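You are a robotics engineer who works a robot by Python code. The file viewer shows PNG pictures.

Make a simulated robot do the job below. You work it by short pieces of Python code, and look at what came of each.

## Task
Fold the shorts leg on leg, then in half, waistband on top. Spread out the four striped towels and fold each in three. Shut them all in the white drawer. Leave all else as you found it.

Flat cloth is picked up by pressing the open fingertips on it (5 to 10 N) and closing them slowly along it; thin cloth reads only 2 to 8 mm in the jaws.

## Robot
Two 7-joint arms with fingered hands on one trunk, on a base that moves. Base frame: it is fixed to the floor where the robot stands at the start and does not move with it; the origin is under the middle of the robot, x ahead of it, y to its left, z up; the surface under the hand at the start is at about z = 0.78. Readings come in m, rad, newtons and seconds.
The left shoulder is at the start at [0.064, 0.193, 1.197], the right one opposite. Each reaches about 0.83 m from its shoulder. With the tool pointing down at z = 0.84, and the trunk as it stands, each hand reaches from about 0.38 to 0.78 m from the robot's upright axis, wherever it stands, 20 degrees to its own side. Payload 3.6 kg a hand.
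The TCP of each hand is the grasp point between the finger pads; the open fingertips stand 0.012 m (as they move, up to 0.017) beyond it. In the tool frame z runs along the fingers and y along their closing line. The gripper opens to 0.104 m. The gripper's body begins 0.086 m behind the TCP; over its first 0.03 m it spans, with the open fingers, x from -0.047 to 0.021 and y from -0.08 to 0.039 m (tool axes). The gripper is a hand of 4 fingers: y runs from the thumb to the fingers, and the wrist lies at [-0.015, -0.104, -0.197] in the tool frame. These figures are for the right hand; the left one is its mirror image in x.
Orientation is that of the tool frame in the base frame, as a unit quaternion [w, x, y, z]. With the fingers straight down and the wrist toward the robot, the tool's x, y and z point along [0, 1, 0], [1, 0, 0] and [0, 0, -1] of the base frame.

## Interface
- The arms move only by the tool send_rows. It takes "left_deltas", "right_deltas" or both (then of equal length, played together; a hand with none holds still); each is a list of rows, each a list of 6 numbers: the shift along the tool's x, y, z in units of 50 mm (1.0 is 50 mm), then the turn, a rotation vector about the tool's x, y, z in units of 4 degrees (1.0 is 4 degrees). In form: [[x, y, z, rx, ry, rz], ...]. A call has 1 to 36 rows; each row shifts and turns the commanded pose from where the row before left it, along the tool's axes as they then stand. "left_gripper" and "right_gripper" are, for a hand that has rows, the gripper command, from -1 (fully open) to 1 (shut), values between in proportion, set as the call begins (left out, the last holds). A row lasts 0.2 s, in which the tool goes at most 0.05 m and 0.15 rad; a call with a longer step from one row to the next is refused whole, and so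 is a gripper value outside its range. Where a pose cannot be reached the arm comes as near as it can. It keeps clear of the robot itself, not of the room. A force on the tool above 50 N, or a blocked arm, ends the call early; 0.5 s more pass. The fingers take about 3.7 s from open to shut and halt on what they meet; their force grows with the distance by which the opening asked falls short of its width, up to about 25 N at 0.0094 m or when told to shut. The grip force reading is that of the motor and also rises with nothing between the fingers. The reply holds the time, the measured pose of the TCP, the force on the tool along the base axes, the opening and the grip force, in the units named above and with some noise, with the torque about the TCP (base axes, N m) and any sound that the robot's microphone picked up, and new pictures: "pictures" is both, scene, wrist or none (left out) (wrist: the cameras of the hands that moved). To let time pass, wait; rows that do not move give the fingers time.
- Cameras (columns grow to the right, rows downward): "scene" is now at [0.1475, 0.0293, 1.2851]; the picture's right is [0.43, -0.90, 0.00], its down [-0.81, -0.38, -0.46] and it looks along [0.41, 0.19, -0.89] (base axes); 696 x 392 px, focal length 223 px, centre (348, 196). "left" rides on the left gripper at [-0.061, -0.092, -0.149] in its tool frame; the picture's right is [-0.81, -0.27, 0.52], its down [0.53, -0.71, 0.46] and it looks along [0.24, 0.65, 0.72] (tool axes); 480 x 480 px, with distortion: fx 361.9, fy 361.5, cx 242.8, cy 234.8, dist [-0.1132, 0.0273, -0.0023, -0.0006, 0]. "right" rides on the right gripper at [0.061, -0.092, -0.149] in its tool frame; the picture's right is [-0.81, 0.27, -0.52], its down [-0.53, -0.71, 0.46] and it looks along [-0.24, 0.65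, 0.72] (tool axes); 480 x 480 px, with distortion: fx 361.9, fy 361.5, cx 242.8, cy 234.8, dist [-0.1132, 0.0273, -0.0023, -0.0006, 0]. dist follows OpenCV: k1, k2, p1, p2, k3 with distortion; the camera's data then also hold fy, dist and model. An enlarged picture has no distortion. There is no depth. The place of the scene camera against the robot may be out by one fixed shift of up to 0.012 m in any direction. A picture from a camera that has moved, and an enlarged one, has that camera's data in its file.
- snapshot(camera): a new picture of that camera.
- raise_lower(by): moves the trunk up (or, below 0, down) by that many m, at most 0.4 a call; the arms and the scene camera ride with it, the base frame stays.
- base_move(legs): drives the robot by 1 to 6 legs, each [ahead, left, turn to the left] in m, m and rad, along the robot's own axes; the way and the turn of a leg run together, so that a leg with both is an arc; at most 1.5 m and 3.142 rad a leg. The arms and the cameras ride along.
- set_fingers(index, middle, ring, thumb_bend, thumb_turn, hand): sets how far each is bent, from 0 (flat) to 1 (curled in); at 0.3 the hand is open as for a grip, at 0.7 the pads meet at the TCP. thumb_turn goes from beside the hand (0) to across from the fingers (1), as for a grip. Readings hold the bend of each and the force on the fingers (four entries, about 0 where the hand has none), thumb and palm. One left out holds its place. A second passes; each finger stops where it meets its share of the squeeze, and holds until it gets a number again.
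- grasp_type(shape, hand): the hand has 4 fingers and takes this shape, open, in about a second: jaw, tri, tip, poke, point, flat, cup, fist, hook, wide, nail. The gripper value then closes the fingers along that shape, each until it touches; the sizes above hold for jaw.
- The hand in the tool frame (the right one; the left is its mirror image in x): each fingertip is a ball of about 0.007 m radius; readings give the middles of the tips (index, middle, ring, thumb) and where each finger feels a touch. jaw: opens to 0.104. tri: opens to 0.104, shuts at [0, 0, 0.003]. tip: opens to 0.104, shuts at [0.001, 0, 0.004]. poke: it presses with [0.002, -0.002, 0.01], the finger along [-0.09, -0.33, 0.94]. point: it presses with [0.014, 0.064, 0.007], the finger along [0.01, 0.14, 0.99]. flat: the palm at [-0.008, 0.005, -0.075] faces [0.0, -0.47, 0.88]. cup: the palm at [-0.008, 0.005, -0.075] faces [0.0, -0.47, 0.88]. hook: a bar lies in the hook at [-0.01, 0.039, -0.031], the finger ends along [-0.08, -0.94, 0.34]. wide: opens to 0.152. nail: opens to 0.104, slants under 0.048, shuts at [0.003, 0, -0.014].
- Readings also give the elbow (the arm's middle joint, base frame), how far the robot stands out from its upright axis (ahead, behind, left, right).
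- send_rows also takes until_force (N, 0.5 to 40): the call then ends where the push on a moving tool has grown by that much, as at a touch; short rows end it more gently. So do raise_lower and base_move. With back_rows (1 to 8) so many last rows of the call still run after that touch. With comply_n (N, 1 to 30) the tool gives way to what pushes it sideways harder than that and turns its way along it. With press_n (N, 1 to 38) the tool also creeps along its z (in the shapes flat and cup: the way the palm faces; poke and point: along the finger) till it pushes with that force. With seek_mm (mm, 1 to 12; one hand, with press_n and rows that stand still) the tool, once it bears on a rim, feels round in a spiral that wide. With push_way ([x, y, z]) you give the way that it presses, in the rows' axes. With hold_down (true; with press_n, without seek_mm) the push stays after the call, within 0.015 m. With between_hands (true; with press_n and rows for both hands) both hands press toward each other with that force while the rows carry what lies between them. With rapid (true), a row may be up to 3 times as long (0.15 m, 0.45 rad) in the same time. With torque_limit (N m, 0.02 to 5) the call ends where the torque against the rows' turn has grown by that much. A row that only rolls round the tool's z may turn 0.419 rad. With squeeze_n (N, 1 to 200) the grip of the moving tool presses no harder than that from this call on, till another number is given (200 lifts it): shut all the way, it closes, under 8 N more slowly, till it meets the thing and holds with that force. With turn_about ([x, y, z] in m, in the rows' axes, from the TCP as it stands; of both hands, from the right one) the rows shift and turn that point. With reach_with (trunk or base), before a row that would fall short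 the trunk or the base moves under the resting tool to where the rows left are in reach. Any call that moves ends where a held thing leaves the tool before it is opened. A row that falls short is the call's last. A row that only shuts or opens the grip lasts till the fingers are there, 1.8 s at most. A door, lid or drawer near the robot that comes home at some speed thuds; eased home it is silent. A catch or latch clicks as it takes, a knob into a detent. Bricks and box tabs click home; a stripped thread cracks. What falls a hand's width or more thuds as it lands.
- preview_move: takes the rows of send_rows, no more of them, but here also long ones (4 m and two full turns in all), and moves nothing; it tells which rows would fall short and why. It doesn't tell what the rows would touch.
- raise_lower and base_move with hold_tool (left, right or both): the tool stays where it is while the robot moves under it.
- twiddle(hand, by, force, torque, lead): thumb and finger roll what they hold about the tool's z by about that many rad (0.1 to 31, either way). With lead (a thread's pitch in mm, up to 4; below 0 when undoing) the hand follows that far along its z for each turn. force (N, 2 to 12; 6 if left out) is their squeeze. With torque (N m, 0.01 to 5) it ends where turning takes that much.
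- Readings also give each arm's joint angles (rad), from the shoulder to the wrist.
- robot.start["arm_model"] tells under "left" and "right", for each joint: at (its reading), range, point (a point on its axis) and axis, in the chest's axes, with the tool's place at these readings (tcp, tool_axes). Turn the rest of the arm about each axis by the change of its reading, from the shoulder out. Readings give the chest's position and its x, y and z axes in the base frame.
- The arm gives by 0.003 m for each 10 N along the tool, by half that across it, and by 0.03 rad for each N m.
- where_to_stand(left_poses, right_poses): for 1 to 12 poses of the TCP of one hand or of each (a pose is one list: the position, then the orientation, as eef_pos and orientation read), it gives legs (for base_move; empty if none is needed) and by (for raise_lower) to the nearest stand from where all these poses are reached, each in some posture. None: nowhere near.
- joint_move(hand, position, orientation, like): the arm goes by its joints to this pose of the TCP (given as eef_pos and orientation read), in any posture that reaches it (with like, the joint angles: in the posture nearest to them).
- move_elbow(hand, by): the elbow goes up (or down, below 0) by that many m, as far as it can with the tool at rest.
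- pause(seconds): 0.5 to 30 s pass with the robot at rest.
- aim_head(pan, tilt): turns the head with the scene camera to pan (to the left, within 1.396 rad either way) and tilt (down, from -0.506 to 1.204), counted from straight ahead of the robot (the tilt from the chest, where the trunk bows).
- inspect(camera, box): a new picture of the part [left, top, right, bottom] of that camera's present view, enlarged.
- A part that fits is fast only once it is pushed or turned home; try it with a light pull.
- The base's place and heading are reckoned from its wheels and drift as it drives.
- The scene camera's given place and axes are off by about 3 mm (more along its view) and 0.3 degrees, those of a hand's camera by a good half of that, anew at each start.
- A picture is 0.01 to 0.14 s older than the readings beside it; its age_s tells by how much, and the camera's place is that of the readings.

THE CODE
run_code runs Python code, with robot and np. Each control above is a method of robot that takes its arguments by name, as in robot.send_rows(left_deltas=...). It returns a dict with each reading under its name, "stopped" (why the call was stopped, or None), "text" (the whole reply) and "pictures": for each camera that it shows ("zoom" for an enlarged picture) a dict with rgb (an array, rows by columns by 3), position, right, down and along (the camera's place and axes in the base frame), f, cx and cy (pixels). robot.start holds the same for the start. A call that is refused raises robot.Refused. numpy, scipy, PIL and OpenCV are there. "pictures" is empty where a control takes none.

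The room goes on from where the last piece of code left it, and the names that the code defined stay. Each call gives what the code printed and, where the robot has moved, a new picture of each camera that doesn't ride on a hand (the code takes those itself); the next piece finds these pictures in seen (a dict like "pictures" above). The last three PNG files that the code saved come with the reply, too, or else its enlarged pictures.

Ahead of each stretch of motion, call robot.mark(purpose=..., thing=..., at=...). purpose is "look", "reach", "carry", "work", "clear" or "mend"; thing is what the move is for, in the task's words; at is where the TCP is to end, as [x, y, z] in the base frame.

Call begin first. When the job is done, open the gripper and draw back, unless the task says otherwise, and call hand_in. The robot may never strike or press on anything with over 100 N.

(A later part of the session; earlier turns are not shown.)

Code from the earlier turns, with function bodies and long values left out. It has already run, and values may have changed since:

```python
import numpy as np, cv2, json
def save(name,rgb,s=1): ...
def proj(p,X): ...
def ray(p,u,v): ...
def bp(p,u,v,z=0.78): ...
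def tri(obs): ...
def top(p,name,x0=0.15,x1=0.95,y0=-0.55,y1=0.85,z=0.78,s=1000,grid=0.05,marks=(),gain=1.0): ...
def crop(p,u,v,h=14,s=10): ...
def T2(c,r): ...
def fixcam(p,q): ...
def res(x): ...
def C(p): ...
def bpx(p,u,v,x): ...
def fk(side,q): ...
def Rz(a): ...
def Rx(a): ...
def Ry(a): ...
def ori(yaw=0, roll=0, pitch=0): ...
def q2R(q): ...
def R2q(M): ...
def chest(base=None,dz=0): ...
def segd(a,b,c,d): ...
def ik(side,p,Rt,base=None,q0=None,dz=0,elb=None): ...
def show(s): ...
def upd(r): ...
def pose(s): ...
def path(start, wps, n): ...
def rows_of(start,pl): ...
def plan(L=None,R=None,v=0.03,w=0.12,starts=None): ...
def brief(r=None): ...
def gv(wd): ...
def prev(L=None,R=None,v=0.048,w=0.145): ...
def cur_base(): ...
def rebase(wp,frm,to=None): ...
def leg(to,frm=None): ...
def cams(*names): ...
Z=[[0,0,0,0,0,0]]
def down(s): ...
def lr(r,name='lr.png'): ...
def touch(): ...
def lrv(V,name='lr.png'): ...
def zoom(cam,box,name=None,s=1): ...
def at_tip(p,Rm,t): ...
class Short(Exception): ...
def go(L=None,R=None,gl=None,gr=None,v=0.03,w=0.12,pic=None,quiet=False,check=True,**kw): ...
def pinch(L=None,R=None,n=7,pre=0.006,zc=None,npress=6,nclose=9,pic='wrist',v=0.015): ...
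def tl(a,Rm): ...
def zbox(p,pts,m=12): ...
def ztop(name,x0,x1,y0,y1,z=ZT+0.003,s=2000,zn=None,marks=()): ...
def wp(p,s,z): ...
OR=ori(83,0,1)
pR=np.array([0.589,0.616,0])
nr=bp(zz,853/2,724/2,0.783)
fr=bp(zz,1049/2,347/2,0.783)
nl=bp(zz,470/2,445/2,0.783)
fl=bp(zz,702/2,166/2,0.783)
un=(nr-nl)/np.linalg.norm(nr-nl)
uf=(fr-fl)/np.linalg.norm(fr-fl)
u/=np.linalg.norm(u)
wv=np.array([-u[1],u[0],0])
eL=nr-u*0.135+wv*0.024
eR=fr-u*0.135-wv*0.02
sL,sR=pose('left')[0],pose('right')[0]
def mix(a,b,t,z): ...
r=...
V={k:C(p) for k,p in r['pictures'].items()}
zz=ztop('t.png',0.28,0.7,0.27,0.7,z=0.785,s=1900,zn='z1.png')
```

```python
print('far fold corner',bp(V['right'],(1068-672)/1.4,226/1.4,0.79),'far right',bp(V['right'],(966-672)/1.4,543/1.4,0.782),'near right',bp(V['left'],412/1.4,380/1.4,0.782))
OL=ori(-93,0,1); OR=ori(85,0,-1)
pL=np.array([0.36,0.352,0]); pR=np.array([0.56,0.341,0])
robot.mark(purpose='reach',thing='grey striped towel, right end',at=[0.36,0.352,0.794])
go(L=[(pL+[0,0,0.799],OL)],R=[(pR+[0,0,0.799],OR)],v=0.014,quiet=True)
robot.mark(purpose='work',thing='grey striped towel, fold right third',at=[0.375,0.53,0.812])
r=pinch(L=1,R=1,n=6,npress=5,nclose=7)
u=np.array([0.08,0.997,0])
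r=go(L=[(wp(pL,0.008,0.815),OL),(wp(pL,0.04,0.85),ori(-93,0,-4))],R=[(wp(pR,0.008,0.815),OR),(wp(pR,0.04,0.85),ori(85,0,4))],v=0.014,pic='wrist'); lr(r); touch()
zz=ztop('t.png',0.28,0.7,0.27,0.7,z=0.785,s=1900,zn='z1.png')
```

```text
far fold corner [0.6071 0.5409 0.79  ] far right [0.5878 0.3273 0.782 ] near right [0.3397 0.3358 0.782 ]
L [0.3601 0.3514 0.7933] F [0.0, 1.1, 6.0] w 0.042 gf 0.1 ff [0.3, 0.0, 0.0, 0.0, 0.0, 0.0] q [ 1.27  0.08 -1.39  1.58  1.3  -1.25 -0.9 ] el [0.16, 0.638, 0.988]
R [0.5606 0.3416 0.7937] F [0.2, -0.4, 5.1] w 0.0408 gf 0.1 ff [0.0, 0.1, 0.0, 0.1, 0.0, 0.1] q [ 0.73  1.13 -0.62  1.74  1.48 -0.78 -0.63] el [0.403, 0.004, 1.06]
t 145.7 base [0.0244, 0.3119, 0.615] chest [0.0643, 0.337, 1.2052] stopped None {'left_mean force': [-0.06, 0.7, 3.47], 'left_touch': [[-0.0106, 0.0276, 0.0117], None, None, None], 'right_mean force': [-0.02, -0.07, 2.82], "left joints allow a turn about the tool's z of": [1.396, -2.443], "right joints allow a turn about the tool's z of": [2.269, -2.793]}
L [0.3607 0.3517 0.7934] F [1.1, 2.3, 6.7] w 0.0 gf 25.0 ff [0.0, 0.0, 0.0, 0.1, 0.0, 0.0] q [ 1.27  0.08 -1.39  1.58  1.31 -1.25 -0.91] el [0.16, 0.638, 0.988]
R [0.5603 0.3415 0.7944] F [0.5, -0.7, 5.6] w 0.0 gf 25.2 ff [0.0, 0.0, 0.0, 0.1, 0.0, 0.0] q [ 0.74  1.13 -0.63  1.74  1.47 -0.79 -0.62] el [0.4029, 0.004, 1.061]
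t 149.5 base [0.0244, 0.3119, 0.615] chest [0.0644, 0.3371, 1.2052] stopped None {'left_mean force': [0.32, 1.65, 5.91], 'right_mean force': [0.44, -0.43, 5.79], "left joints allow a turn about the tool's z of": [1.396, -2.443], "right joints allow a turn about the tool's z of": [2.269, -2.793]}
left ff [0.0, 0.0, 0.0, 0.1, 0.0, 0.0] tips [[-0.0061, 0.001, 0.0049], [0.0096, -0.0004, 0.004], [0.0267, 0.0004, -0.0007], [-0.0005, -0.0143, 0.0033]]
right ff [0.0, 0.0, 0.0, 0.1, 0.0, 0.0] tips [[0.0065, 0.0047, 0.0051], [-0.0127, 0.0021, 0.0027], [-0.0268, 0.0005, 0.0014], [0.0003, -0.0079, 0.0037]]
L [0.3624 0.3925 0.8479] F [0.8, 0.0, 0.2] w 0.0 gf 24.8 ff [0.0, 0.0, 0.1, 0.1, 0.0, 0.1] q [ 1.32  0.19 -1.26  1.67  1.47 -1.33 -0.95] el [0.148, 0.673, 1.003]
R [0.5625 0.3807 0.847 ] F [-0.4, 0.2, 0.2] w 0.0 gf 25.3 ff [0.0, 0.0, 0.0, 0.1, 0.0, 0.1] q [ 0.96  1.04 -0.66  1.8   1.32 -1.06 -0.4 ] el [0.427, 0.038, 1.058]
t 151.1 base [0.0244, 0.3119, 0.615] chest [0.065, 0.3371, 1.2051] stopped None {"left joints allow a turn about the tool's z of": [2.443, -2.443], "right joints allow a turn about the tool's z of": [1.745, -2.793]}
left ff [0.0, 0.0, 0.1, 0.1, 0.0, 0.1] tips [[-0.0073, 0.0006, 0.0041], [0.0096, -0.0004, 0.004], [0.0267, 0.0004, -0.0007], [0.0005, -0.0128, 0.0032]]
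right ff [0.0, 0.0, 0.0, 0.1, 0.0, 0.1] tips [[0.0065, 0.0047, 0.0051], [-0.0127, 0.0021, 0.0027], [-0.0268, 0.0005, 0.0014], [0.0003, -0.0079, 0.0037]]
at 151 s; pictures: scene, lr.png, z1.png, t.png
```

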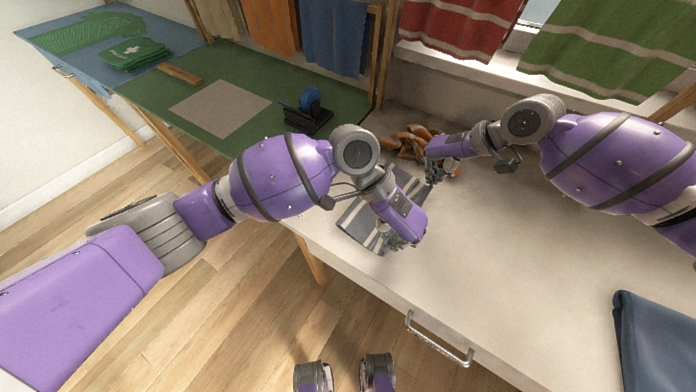

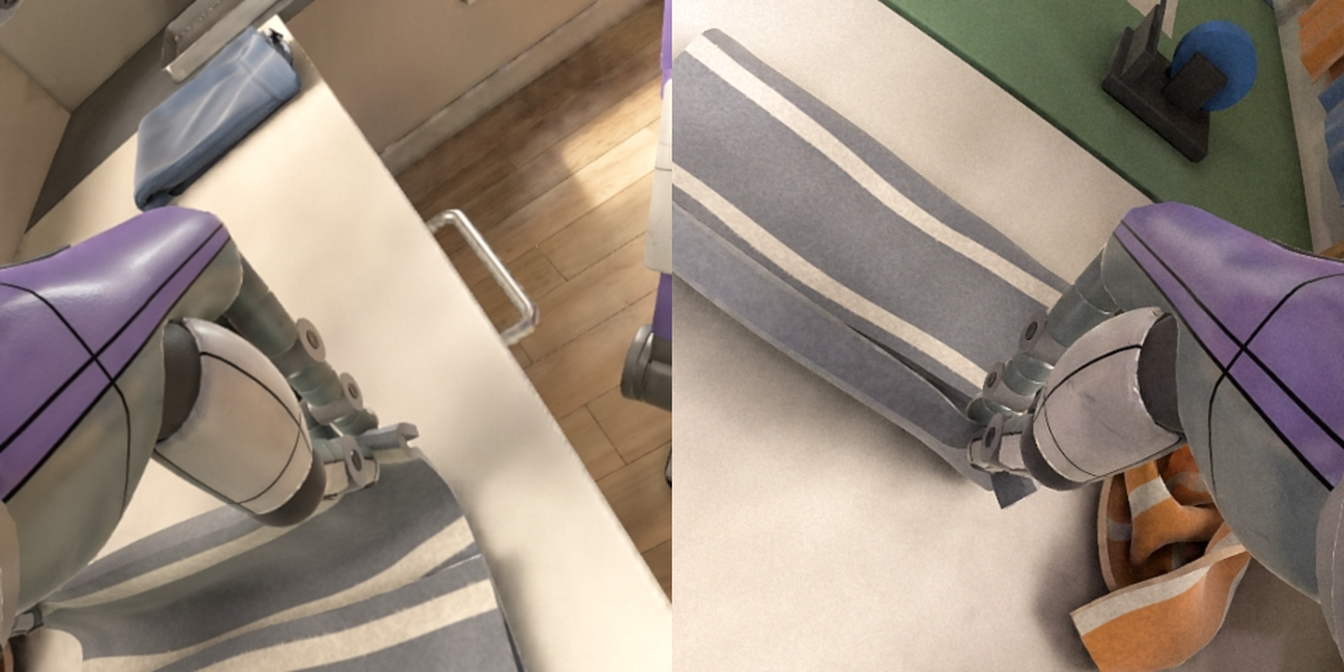

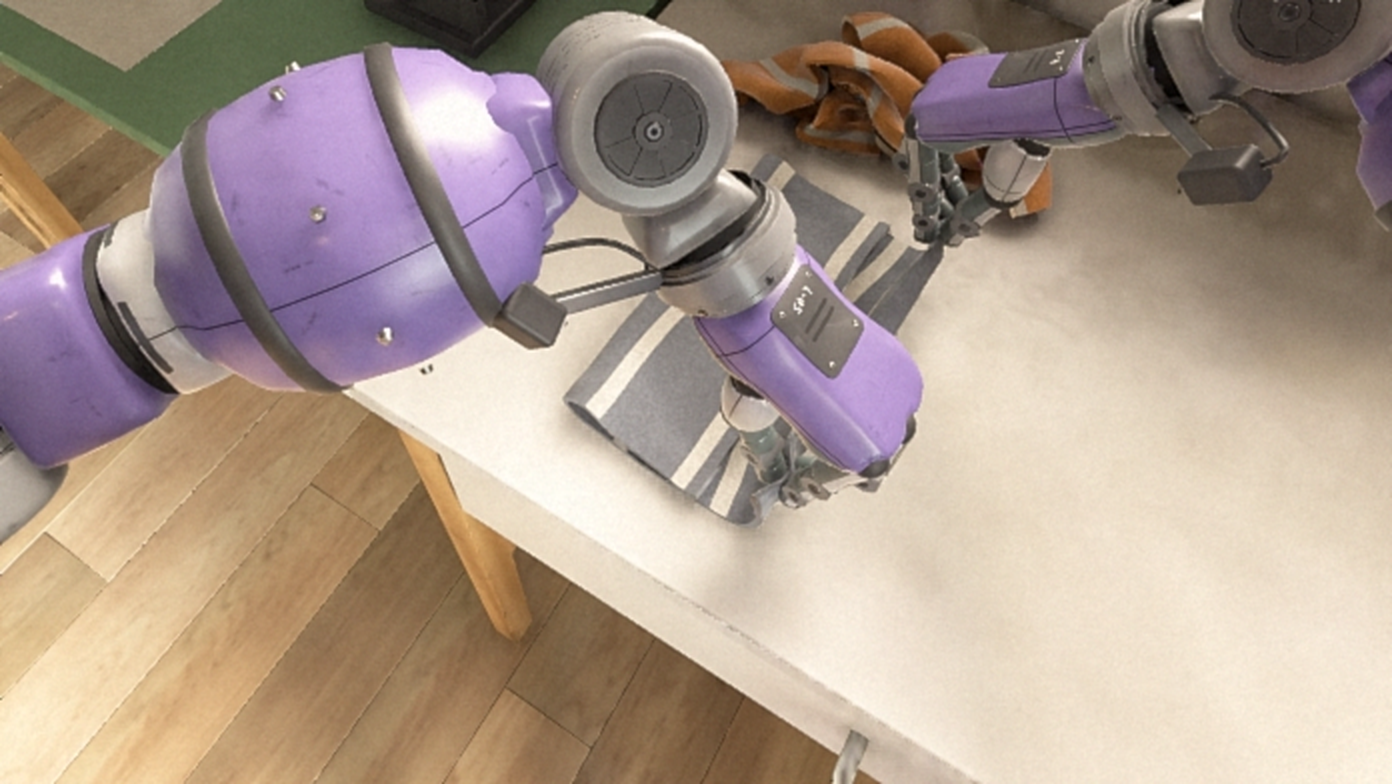

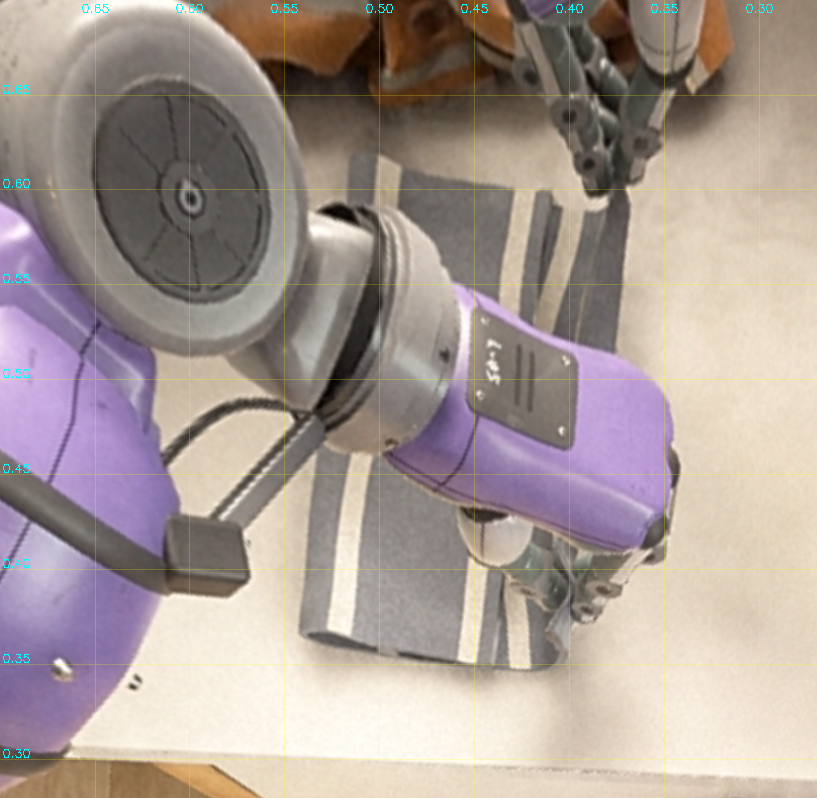

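```python
u=np.array([0.1,0.995,0]); eL=np.array([0.381,0.512,0]); eR=np.array([0.581,0.492,0]); sL,sR=pose('left')[0],pose('right')[0]
r=go(L=[(mix(sL,eL,0.5,0.858),ori(-94,0,-11)),(mix(sL,eL,0.88,0.834),ori(-95,0,-18)),(mix(sL,eL,1,0.815),ori(-95,0,-20))],
     R=[(mix(sR,eR,0.5,0.858),ori(85,0,12)),(mix(sR,eR,0.88,0.834),ori(84,0,20)),(mix(sR,eR,1,0.815),ori(84,0,22))],v=0.016)
robot.mark(purpose='clear',thing='grey striped towel, let go',at=list(wp(eL,0.08,0.86)))
r=go(L=[(wp(eL,0.001,0.815),ori(-95,0,-18)),(wp(eL,0.018,0.814),ori(-95,0,0)),(wp(eL,0.058,0.813),ori(-95,0,9)),(wp(eL,0.075,0.86)+[-0.02,0,0],ori(-80,0,0))],
     R=[(wp(eR,0.001,0.815),ori(84,0,20)),(wp(eR,0.018,0.814),ori(84,0,1)),(wp(eR,0.058,0.813),ori(84,0,-9)),(wp(eR,0.05,0.865),ori(70,0,0))],gl=gv(0.04),gr=gv(0.04),v=[0.0015,0.006,0.01,0.02],pic='wrist'); lr(r)
V={k:C(p) for k,p in r['pictures'].items()}
zz=ztop('t.png',0.28,0.7,0.27,0.7,z=0.788,s=1900,zn='z1.png')
```

```text
L [0.3821 0.5116 0.8149] F [1.0, 0.0, 0.5] w 0.0 gf 25.4 ff [0.0, 0.1, 0.0, 0.1, 0.0, 0.1] q [ 1.27  0.28 -1.05  1.2   1.82 -1.51 -1.6 ] el [0.124, 0.691, 0.999]
R [0.5816 0.4918 0.8153] F [-0.9, 0.2, 0.1] w 0.0 gf 24.6 ff [0.1, 0.0, 0.1, 0.0, 0.1, 0.0] q [ 1.34  0.53 -0.92  1.3   1.02 -1.39 -0.3 ] el [0.459, 0.211, 1.035]
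t 153.5 base [0.0244, 0.3119, 0.615] chest [0.065, 0.3371, 1.2051] stopped None {"left joints allow a turn about the tool's z of": [1.745, -2.967], "right joints allow a turn about the tool's z of": [2.443, -0.873]}
L [0.3681 0.5868 0.8599] F [0.1, 0.5, 0.2] w 0.0396 gf 0.1 ff [0.0, 0.0, 0.0, 0.0, 0.0, 0.0] q [ 1.38  0.52 -1.09  1.61  1.6  -1.4  -1.12] el [0.081, 0.7501, 1.038]
R [0.5866 0.5411 0.8648] F [0.0, -0.2, -0.1] w 0.0408 gf 0.2 ff [0.0, 0.1, 0.1, 0.0, 0.1, 0.0] q [ 1.22  0.6  -0.76  1.56  0.91 -1.14  0.02] el [0.448, 0.177, 1.018]
t 156.5 base [0.0244, 0.3119, 0.615] chest [0.0649, 0.3371, 1.2053] stopped None {"left joints allow a turn about the tool's z of": [2.269, -2.443], "right joints allow a turn about the tool's z of": [2.618, -1.396]}
at 156 s; pictures: scene, lr.png, z1.png, t.png
```

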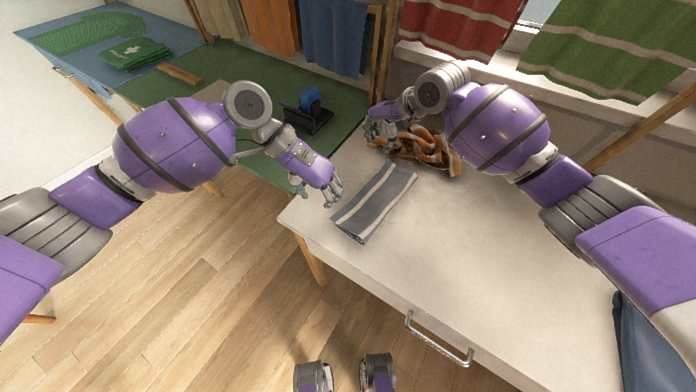

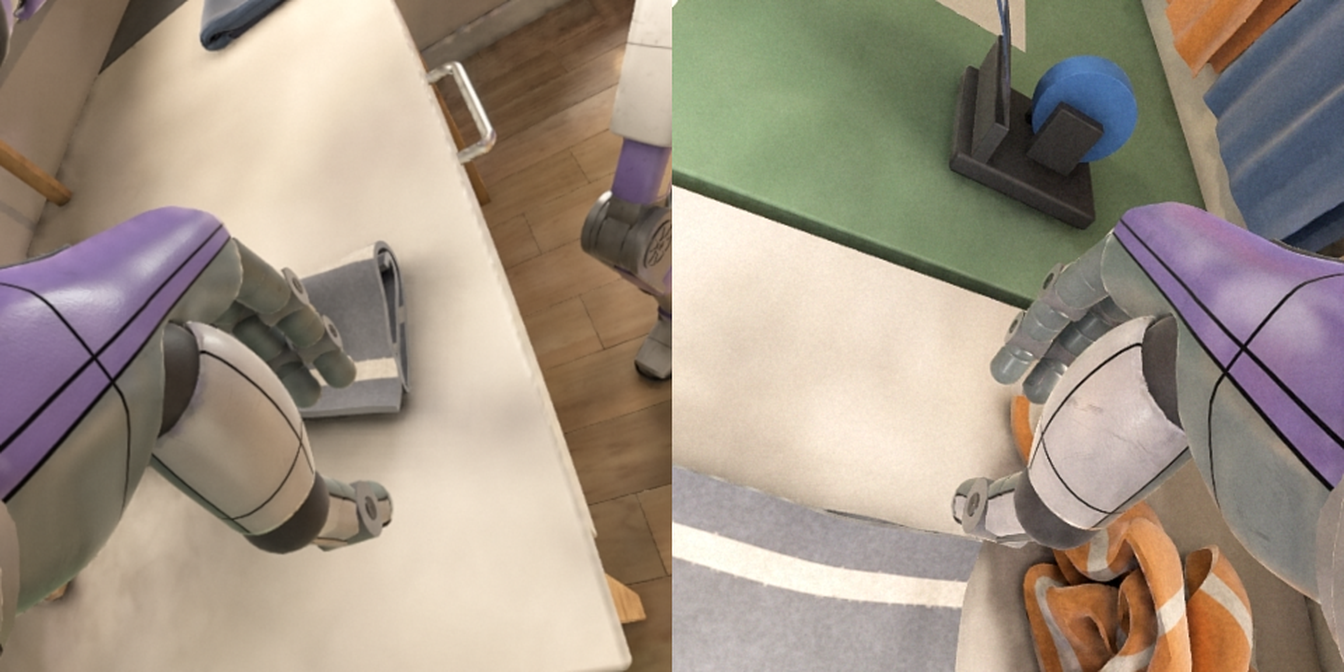

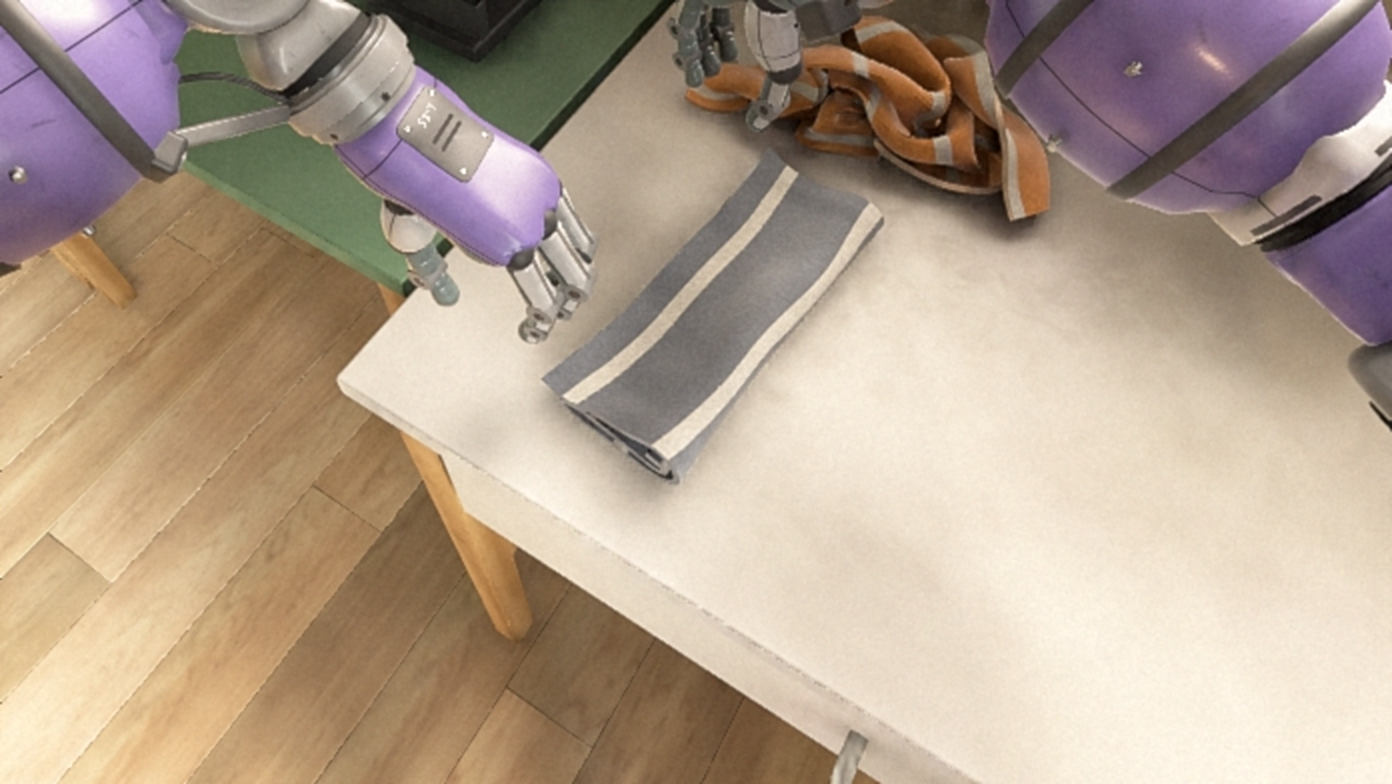

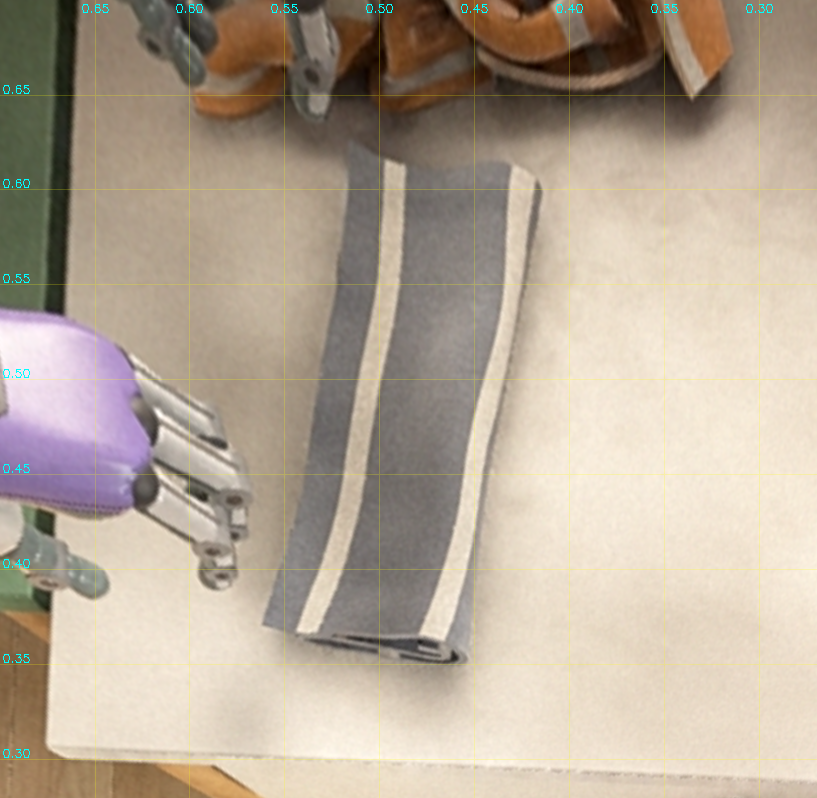

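```python
th=np.array([0,-0.029,0.0122])
a0=np.array([0.395,0.499,0]); b0=np.array([0.578,0.470,0]); c0=(a0+b0)/2; c1=np.array([0.366,0.52,0]); hl=np.linalg.norm(b0-a0)/2
an0=np.degrees(np.arctan2(*(b0-a0)[1::-1])); an1=-92
robot.mark(purpose='reach',thing='folded grey towel',at=[0.40,0.47,0.805])
go(L=[at_tip(a0+[0,0.012,0.825],ori(-80,0,-12),th),at_tip(a0+[0,0,0.79],ori(-80,0,-16),th)],R=[at_tip(b0+[0,0,0.825],ori(70,0,-12),th),at_tip(b0+[0,0,0.79],ori(70,0,-16),th)],v=[0.025,0.012],quiet=True)
r=upd(robot.send_rows(left_deltas=Z*4,right_deltas=Z*4,press_n=3)); brief(r)
zl=(pose('left')[0]+pose('left')[1]@th)[2]; zr=(pose('right')[0]+pose('right')[1]@th)[2]; print(zl,zr)
Lw=[];Rw=[]
for t in np.linspace(0,1,9)[1:]:
    c=c0*(1-t)+c1*t; an=np.radians(an0*(1-t)+an1*t); d=hl*np.array([np.cos(an),np.sin(an),0])
    Lw.append(at_tip(c-d+[0,0,zl],ori(-80+15*t,0,-16),th)); Rw.append(at_tip(c+d+[0,0,zr],ori(70-15*t,0,-16),th))
robot.mark(purpose='carry',thing='folded grey towel, slide aside',at=list(Lw[-1][0]))
r=go(L=Lw,R=Rw,v=0.016,press_n=3,pic='wrist'); lr(r)
zz=ztop('t.png',0.28,0.7,0.27,0.7,z=0.788,s=1900,zn='z1.png')
```

```text
L [0.3995 0.474  0.8091] F [0.0, 0.9, 2.0] w 0.04 gf 0.0 ff [0.0, 0.1, 0.1, 0.1, 0.0, 0.0] q [ 1.21  0.31 -1.09  1.42  1.66 -1.22 -1.27] el [0.105, 0.69, 0.985]
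R [0.5865 0.4943 0.8085] F [-0.3, -1.2, 2.5] w 0.0392 gf 0.0 ff [0.1, 0.0, 0.0, 0.0, 0.0, 0.0] q [ 0.87  0.77 -0.65  1.65  0.98 -0.65 -0.15] el [0.406, 0.093, 0.991]
t 159.7 base [0.0244, 0.3119, 0.615] chest [0.0646, 0.337, 1.2054] stopped None {'left_mean force': [0.03, 0.75, 1.63], 'right_mean force': [-0.19, -0.6, 1.44], "left joints allow a turn about the tool's z of": [2.094, -2.793], "right joints allow a turn about the tool's z of": [4.014, -2.793]}
0.7893692565015648 0.7888285901627529
L [0.3788 0.5874 0.805 ] F [-0.4, -1.2, 3.0] w 0.034 gf 0.2 ff [0.0, 0.0, 0.0, 0.1, 0.0, 0.1] q [ 1.13  0.55 -0.93  1.46  1.72 -1.17 -1.27] el [0.039, 0.73, 0.991]
R [0.3784 0.4475 0.803 ] F [0.1, -1.2, 4.3] w 0.0368 gf 3.3 ff [0.0, 0.0, 0.1, 0.0, 0.0, 0.0] q [ 0.11  0.5  -0.45  2.35 -0.05 -0.94  0.4 ] el [0.216, 0.039, 0.923]
t 163.4 base [0.0243, 0.3119, 0.615] chest [0.0646, 0.3366, 1.2052] stopped None {"left joints allow a turn about the tool's z of": [2.094, -2.967], "right joints allow a turn about the tool's z of": [0.524, -5.236]}
  OFF left [-0.0008 -0.003  -0.0041] 0.3
  OFF right [ 0.0016  0.     -0.0055] 0.3
at 164 s; pictures: scene, lr.png, z1.png, t.png
```

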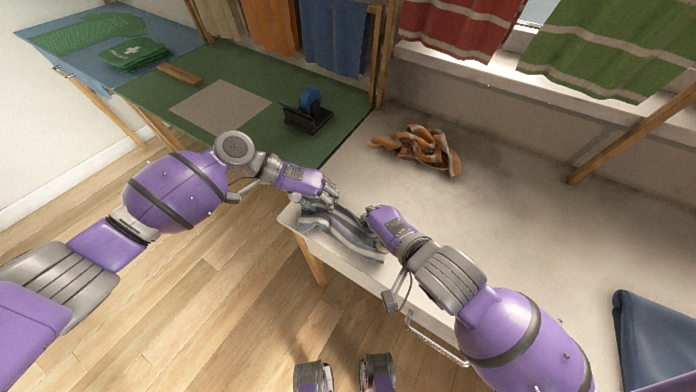

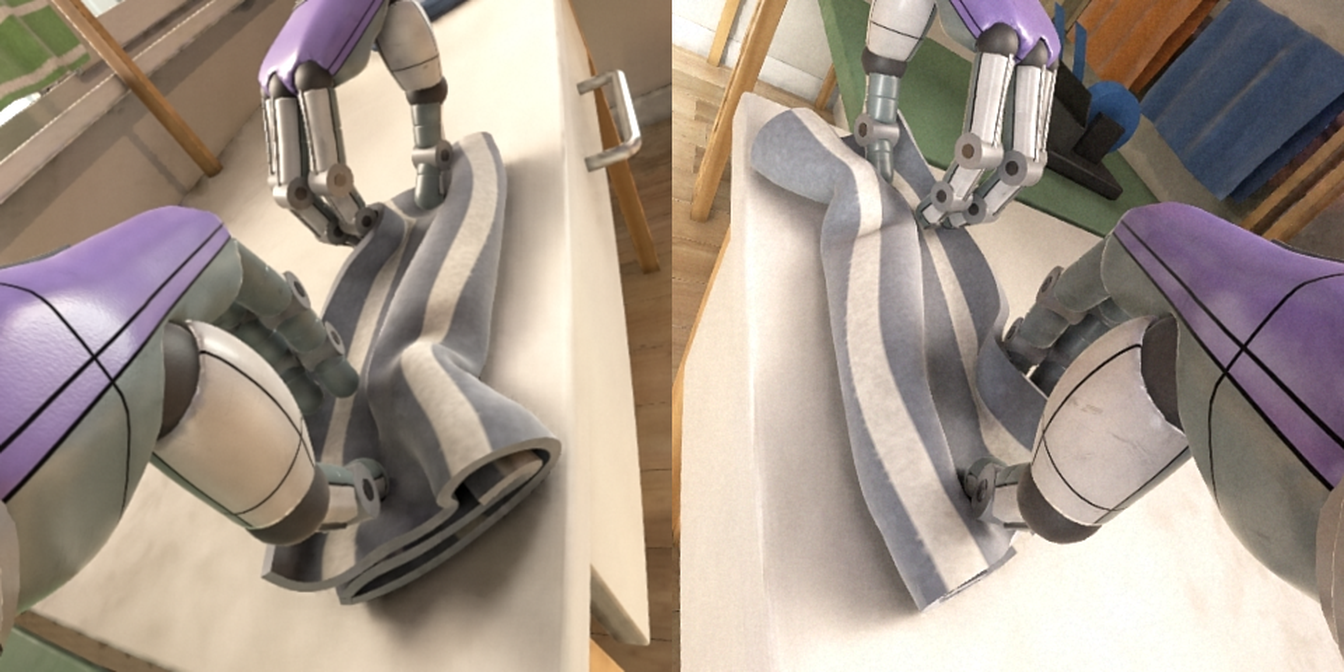

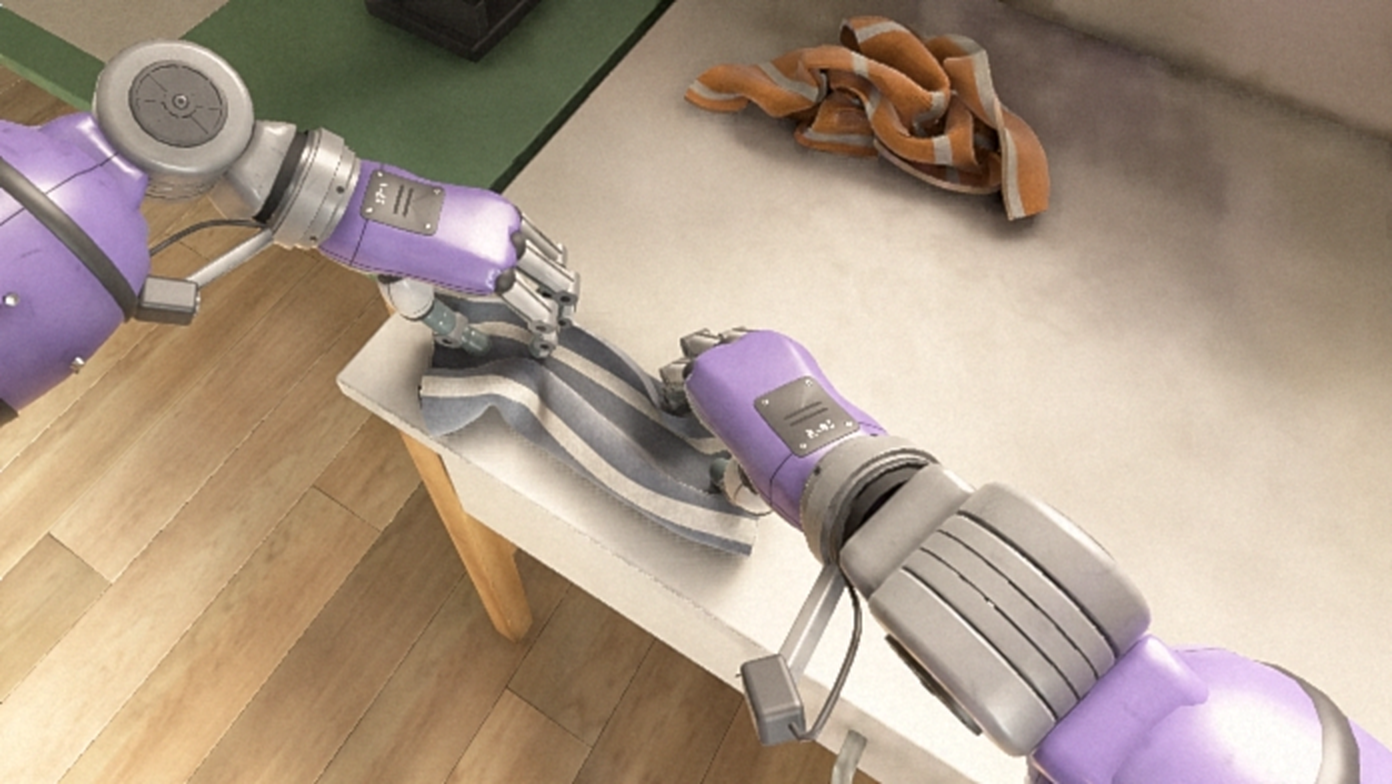

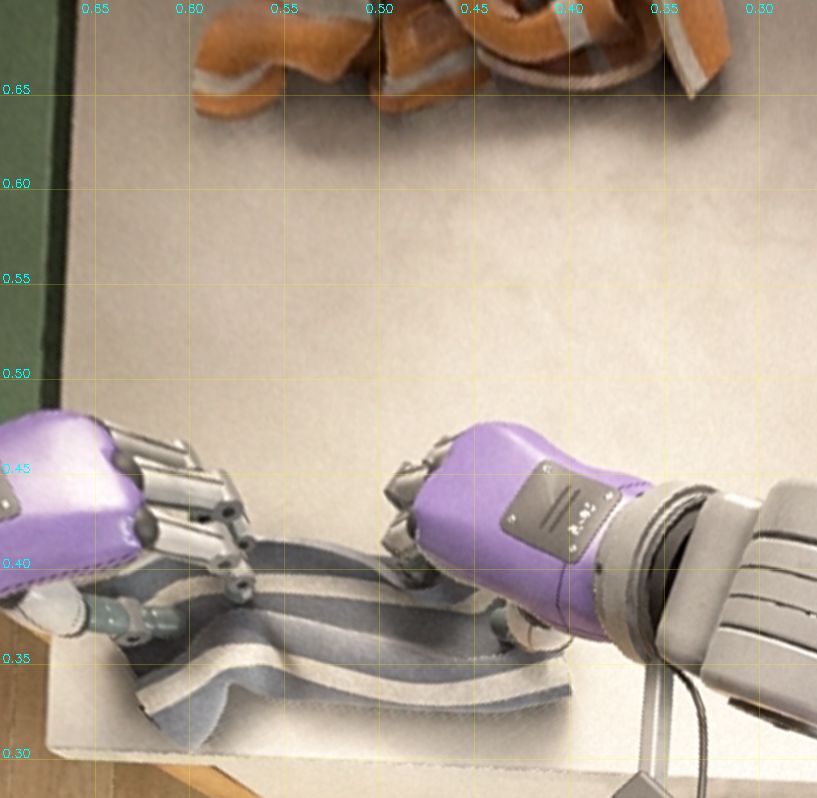

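```python
robot.mark(purpose='clear',thing='folded grey towel',at=[0.40,0.40,0.88])
pl,Rl=pose('left'); pr,Rr=pose('right')
r=go(L=[(pl+[0,0,0.03],Rl),(pl+[0.02,0.05,0.085],ori(-55,0,-5))],R=[(pr+[0.008,0,0.03],Rr),(pr+[0.04,-0.07,0.085],ori(50,0,-5))],v=[0.012,0.03],pic='wrist'); lr(r)
V={k:C(p) for k,p in r['pictures'].items()}
zz=ztop('t.png',0.28,0.5,0.35,0.7,z=0.795,s=2800,zn='z1.png')
```

```text
right hand would fall short: row 6, 7 (row 6: joint 4 at its end (1 is at the shoulder); short by 0.024 m and 0.052 rad; the last pose is in reach with the trunk moved by 0.05 m; with reach_with the robot looks for a place from which the rows are in reach)
left fingertips at the last pose, as now bent (base frame): [[0.406, 0.617, 0.886], [0.421, 0.625, 0.888], [0.431, 0.64, 0.89], [0.385, 0.654, 0.885]]
right fingertips at the last pose, as now bent (base frame): [[0.427, 0.398, 0.884], [0.442, 0.389, 0.883], [0.451, 0.375, 0.887], [0.406, 0.362, 0.881]]
Traceback (most recent call last):
  File "code50", line 4, in <module>
    r=go(L=[(pl+[0,0,0.03],Rl),(pl+[0.02,0.05,0.085],ori(-55,0,-5))],R=[(pr+[0.008,0,0.03],Rr),(pr+[0.04,-0.07,0.085],ori(50,0,-5))],v=[0.012,0.03],pic='wrist'); lr(r)
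  File "code21", line 9, in go
    if 'every row is in reach' not in pr['text']: print(pr['text']); raise Short('preview, not moved (chunk at row %d)'%i)
                                                                     ^^^^^^^^^^^^^^^^^^^^^^^^^^^^^^^^^^^^^^^^^^^^^^^^^^^^^
Short: preview, not moved (chunk at row 0)
at 164 s; pictures: scene
```

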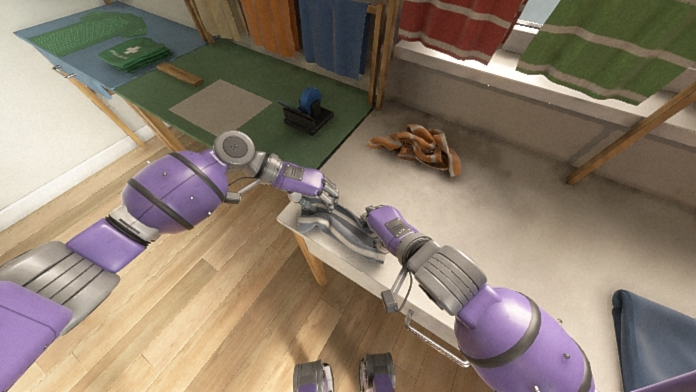

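```python
r=go(L=[(pl+[0,0,0.03],Rl),(pl+[0.02,0.04,0.075],ori(-60,0,-5))],R=[(pr+[0.012,0,0.03],Rr),(pr+[0.11,-0.05,0.07],ori(60,0,0))],v=[0.012,0.03],pic='wrist'); lr(r)
V={k:C(p) for k,p in r['pictures'].items()}
zz=ztop('t.png',0.28,0.5,0.35,0.7,z=0.795,s=2800,zn='z1.png')
```

```text
L [0.3988 0.6291 0.8789] F [0.1, 0.3, 0.1] w 0.0392 gf 0.0 ff [0.0, 0.1, 0.0, 0.0, 0.0, 0.1] q [ 1.34  0.57 -0.96  1.55  1.58 -1.28 -0.95] el [0.064, 0.756, 1.0359]
R [0.4884 0.3973 0.8708] F [-0.3, -0.1, 0.0] w 0.0408 gf 0.0 ff [0.0, 0.0, 0.0, 0.0, 0.0, 0.1] q [ 0.52  0.78 -0.23  2.26  0.72 -1.33  0.24] el [0.353, 0.041, 0.974]
t 165.5 base [0.0244, 0.3119, 0.615] chest [0.0648, 0.3369, 1.2053] stopped None {"left joints allow a turn about the tool's z of": [2.269, -2.269], "right joints allow a turn about the tool's z of": [1.92, -3.665]}
at 166 s; pictures: scene, lr.png, z1.png, t.png
```

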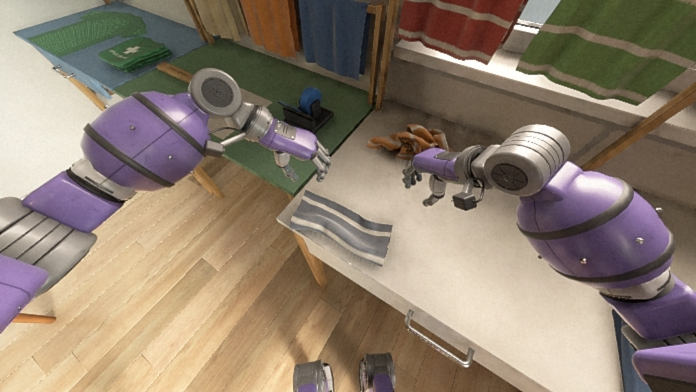

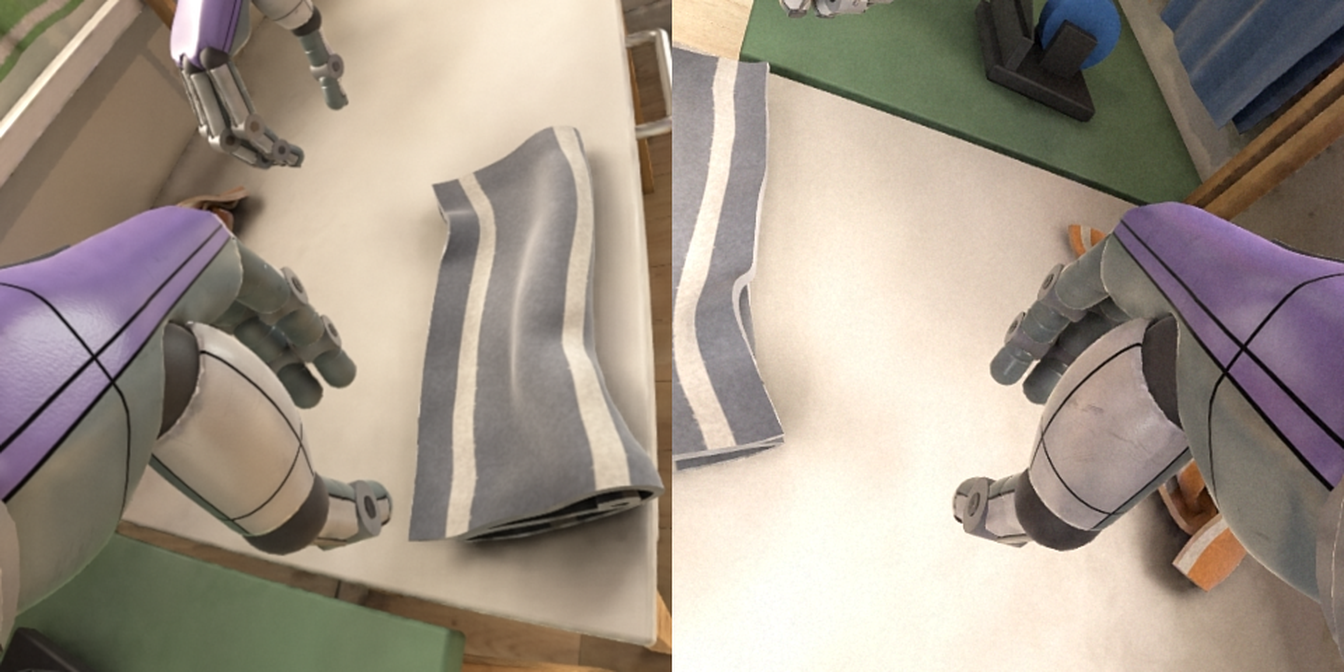

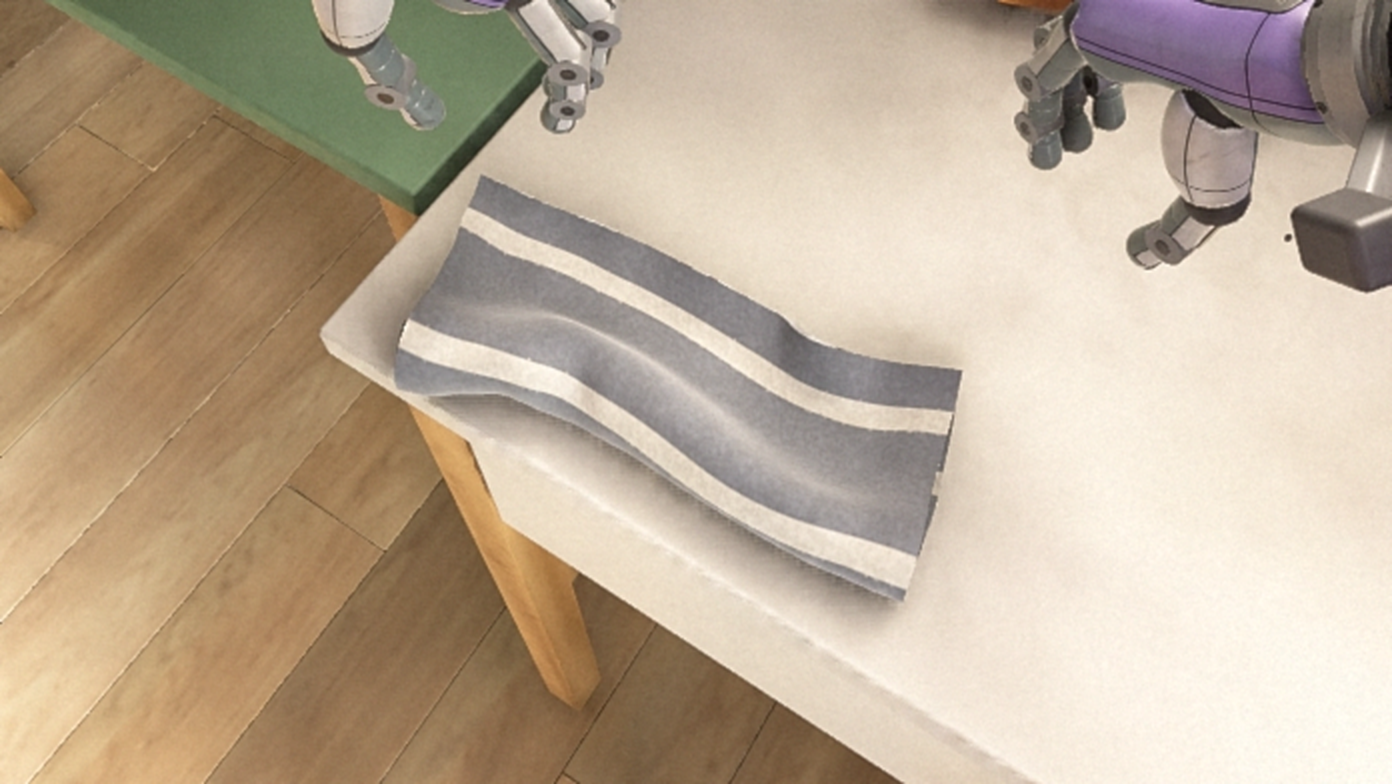

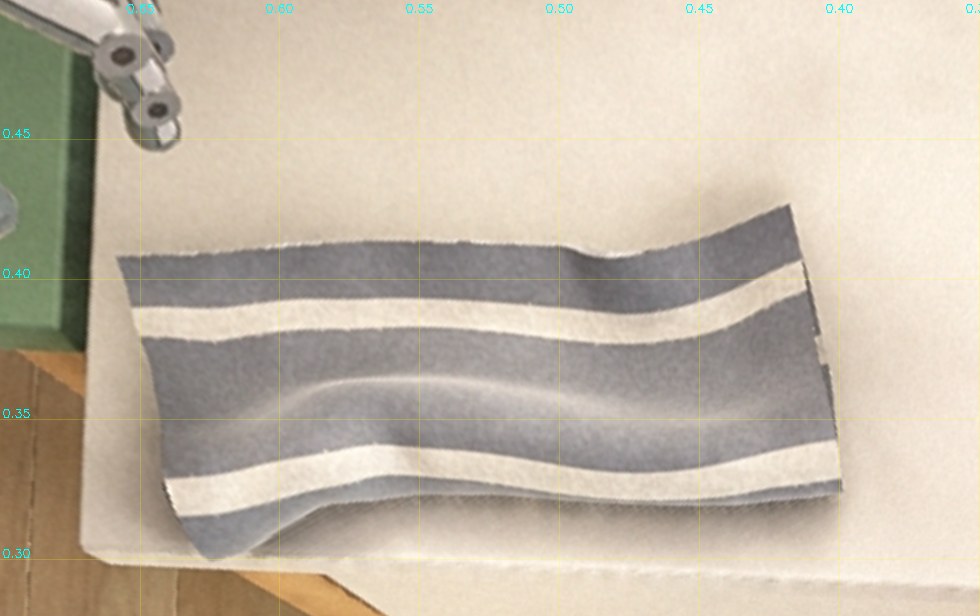

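```python
za=zoom('scene',[360,112,480,185],'z1.png',2)
zb=zoom('right',[330,300,480,450],'z2.png',1.6)
zc=zoom('left',[110,110,200,180],'z3.png',1.2)
```

```text
at 166 s; pictures: z1.png, z2.png, z3.png
```

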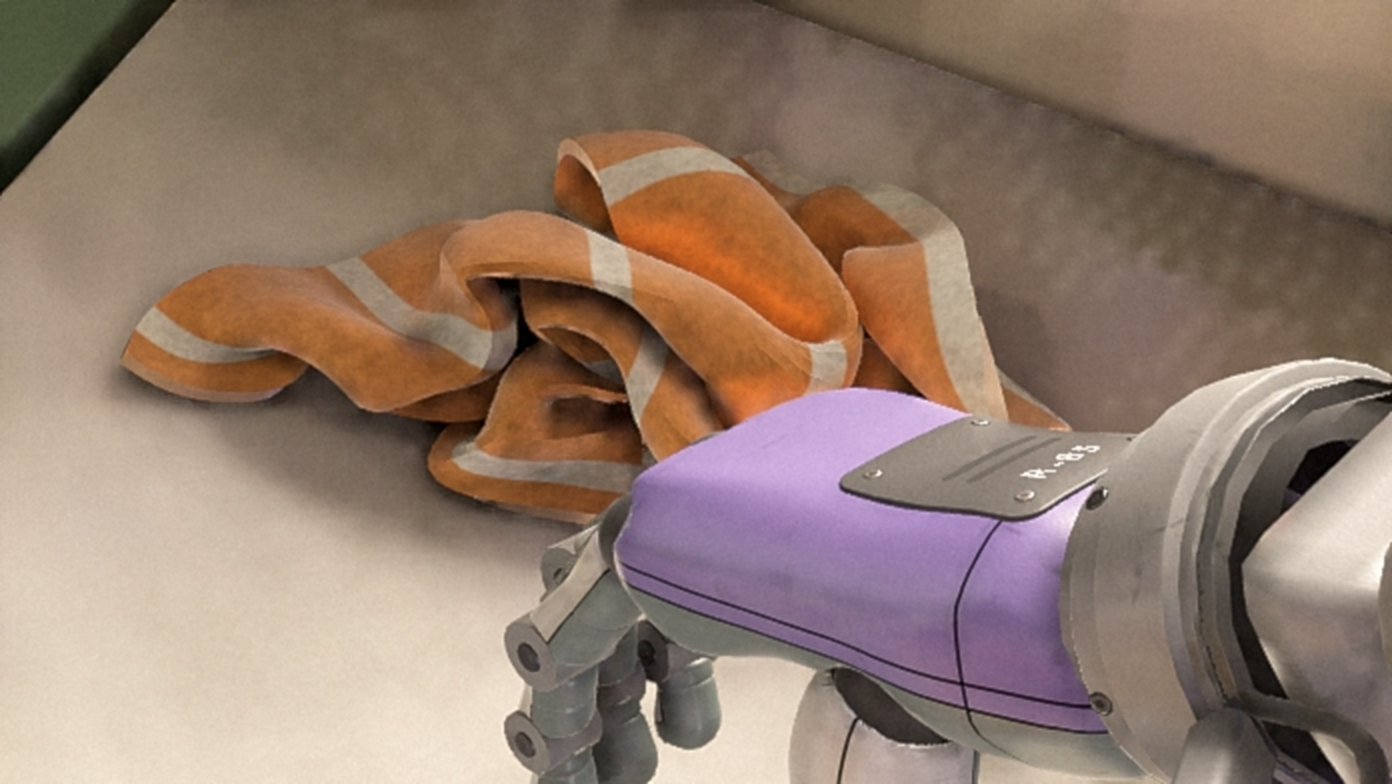

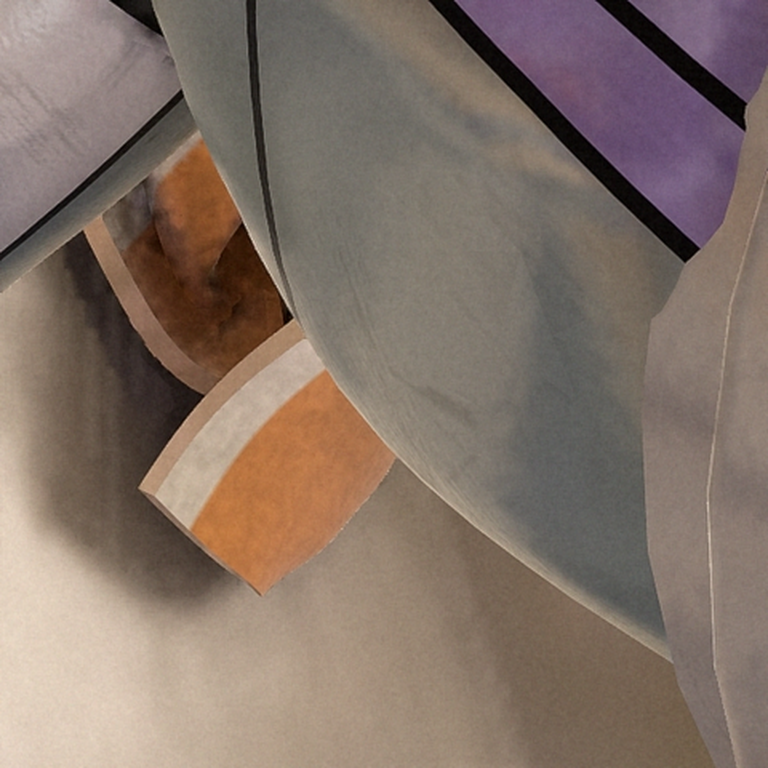

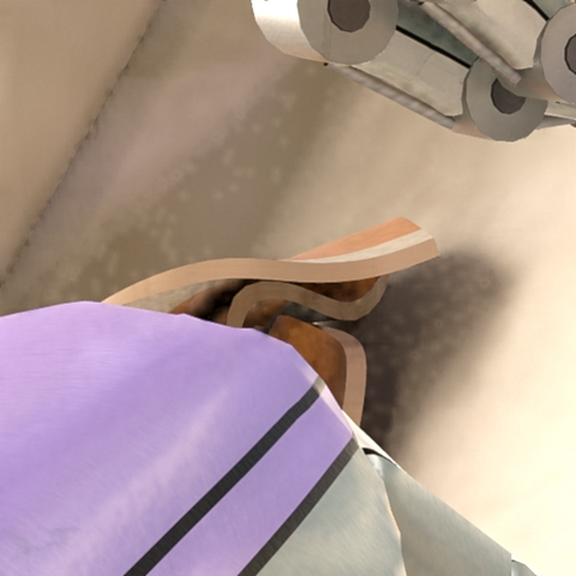

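```python
robot.mark(purpose='reach',thing='orange striped towel',at=[0.65,0.59,0.80])
r=upd(robot.base_move(legs=[leg((0.01,0.46,0))])); brief(r)
r=go(L=[((0.56,0.63,0.885),ori(-30))],R=[((0.56,0.39,0.885),ori(25))],v=0.03,pic='both'); lr(r)
V={k:C(p) for k,p in r['pictures'].items()}
zz=ztop('t.png',0.6,0.88,0.28,0.66,z=0.795,s=2800,zn='z1.png')
```

```text
L [0.4971 0.5034 0.8789] F [0.0, 0.3, 0.3] w 0.0392 gf 0.0 ff [0.0, 0.0, 0.1, 0.0, 0.0, 0.1] q [ 1.34  0.57 -0.96  1.56  1.58 -1.28 -0.95] el [0.298, 0.802, 1.036]
R [0.4363 0.2643 0.8707] F [-0.2, -0.1, 0.1] w 0.0408 gf 0.1 ff [0.0, 0.0, 0.0, 0.0, 0.0, 0.0] q [ 0.52  0.78 -0.23  2.26  0.71 -1.33  0.24] el [0.12, 0.052, 0.973]
t 167.7 base [0.01, 0.461, -0.003] chest [0.0561, 0.4599, 1.2053] stopped None {}
L [0.5609 0.6303 0.8846] F [0.1, 0.1, 0.4] w 0.0392 gf 0.1 ff [0.0, 0.0, 0.0, 0.0, 0.0, 0.0] q [ 1.21  0.82 -0.83  1.79  0.94 -1.11  0.23] el [0.247, 0.867, 1.044]
R [0.5602 0.3909 0.8855] F [0.2, 0.0, 0.2] w 0.0408 gf 0.0 ff [0.0, 0.0, 0.0, 0.0, 0.0, 0.0] q [ 1.04  0.35 -0.57  1.8   0.51 -1.45  0.24] el [0.261, 0.174, 0.963]
t 170.2 base [0.0101, 0.4613, -0.005] chest [0.0566, 0.4605, 1.2053] stopped None {"left joints allow a turn about the tool's z of": [2.793, -2.793], "right joints allow a turn about the tool's z of": [1.745, -2.094]}
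at 170 s; pictures: scene, lr.png, z1.png, t.png
```

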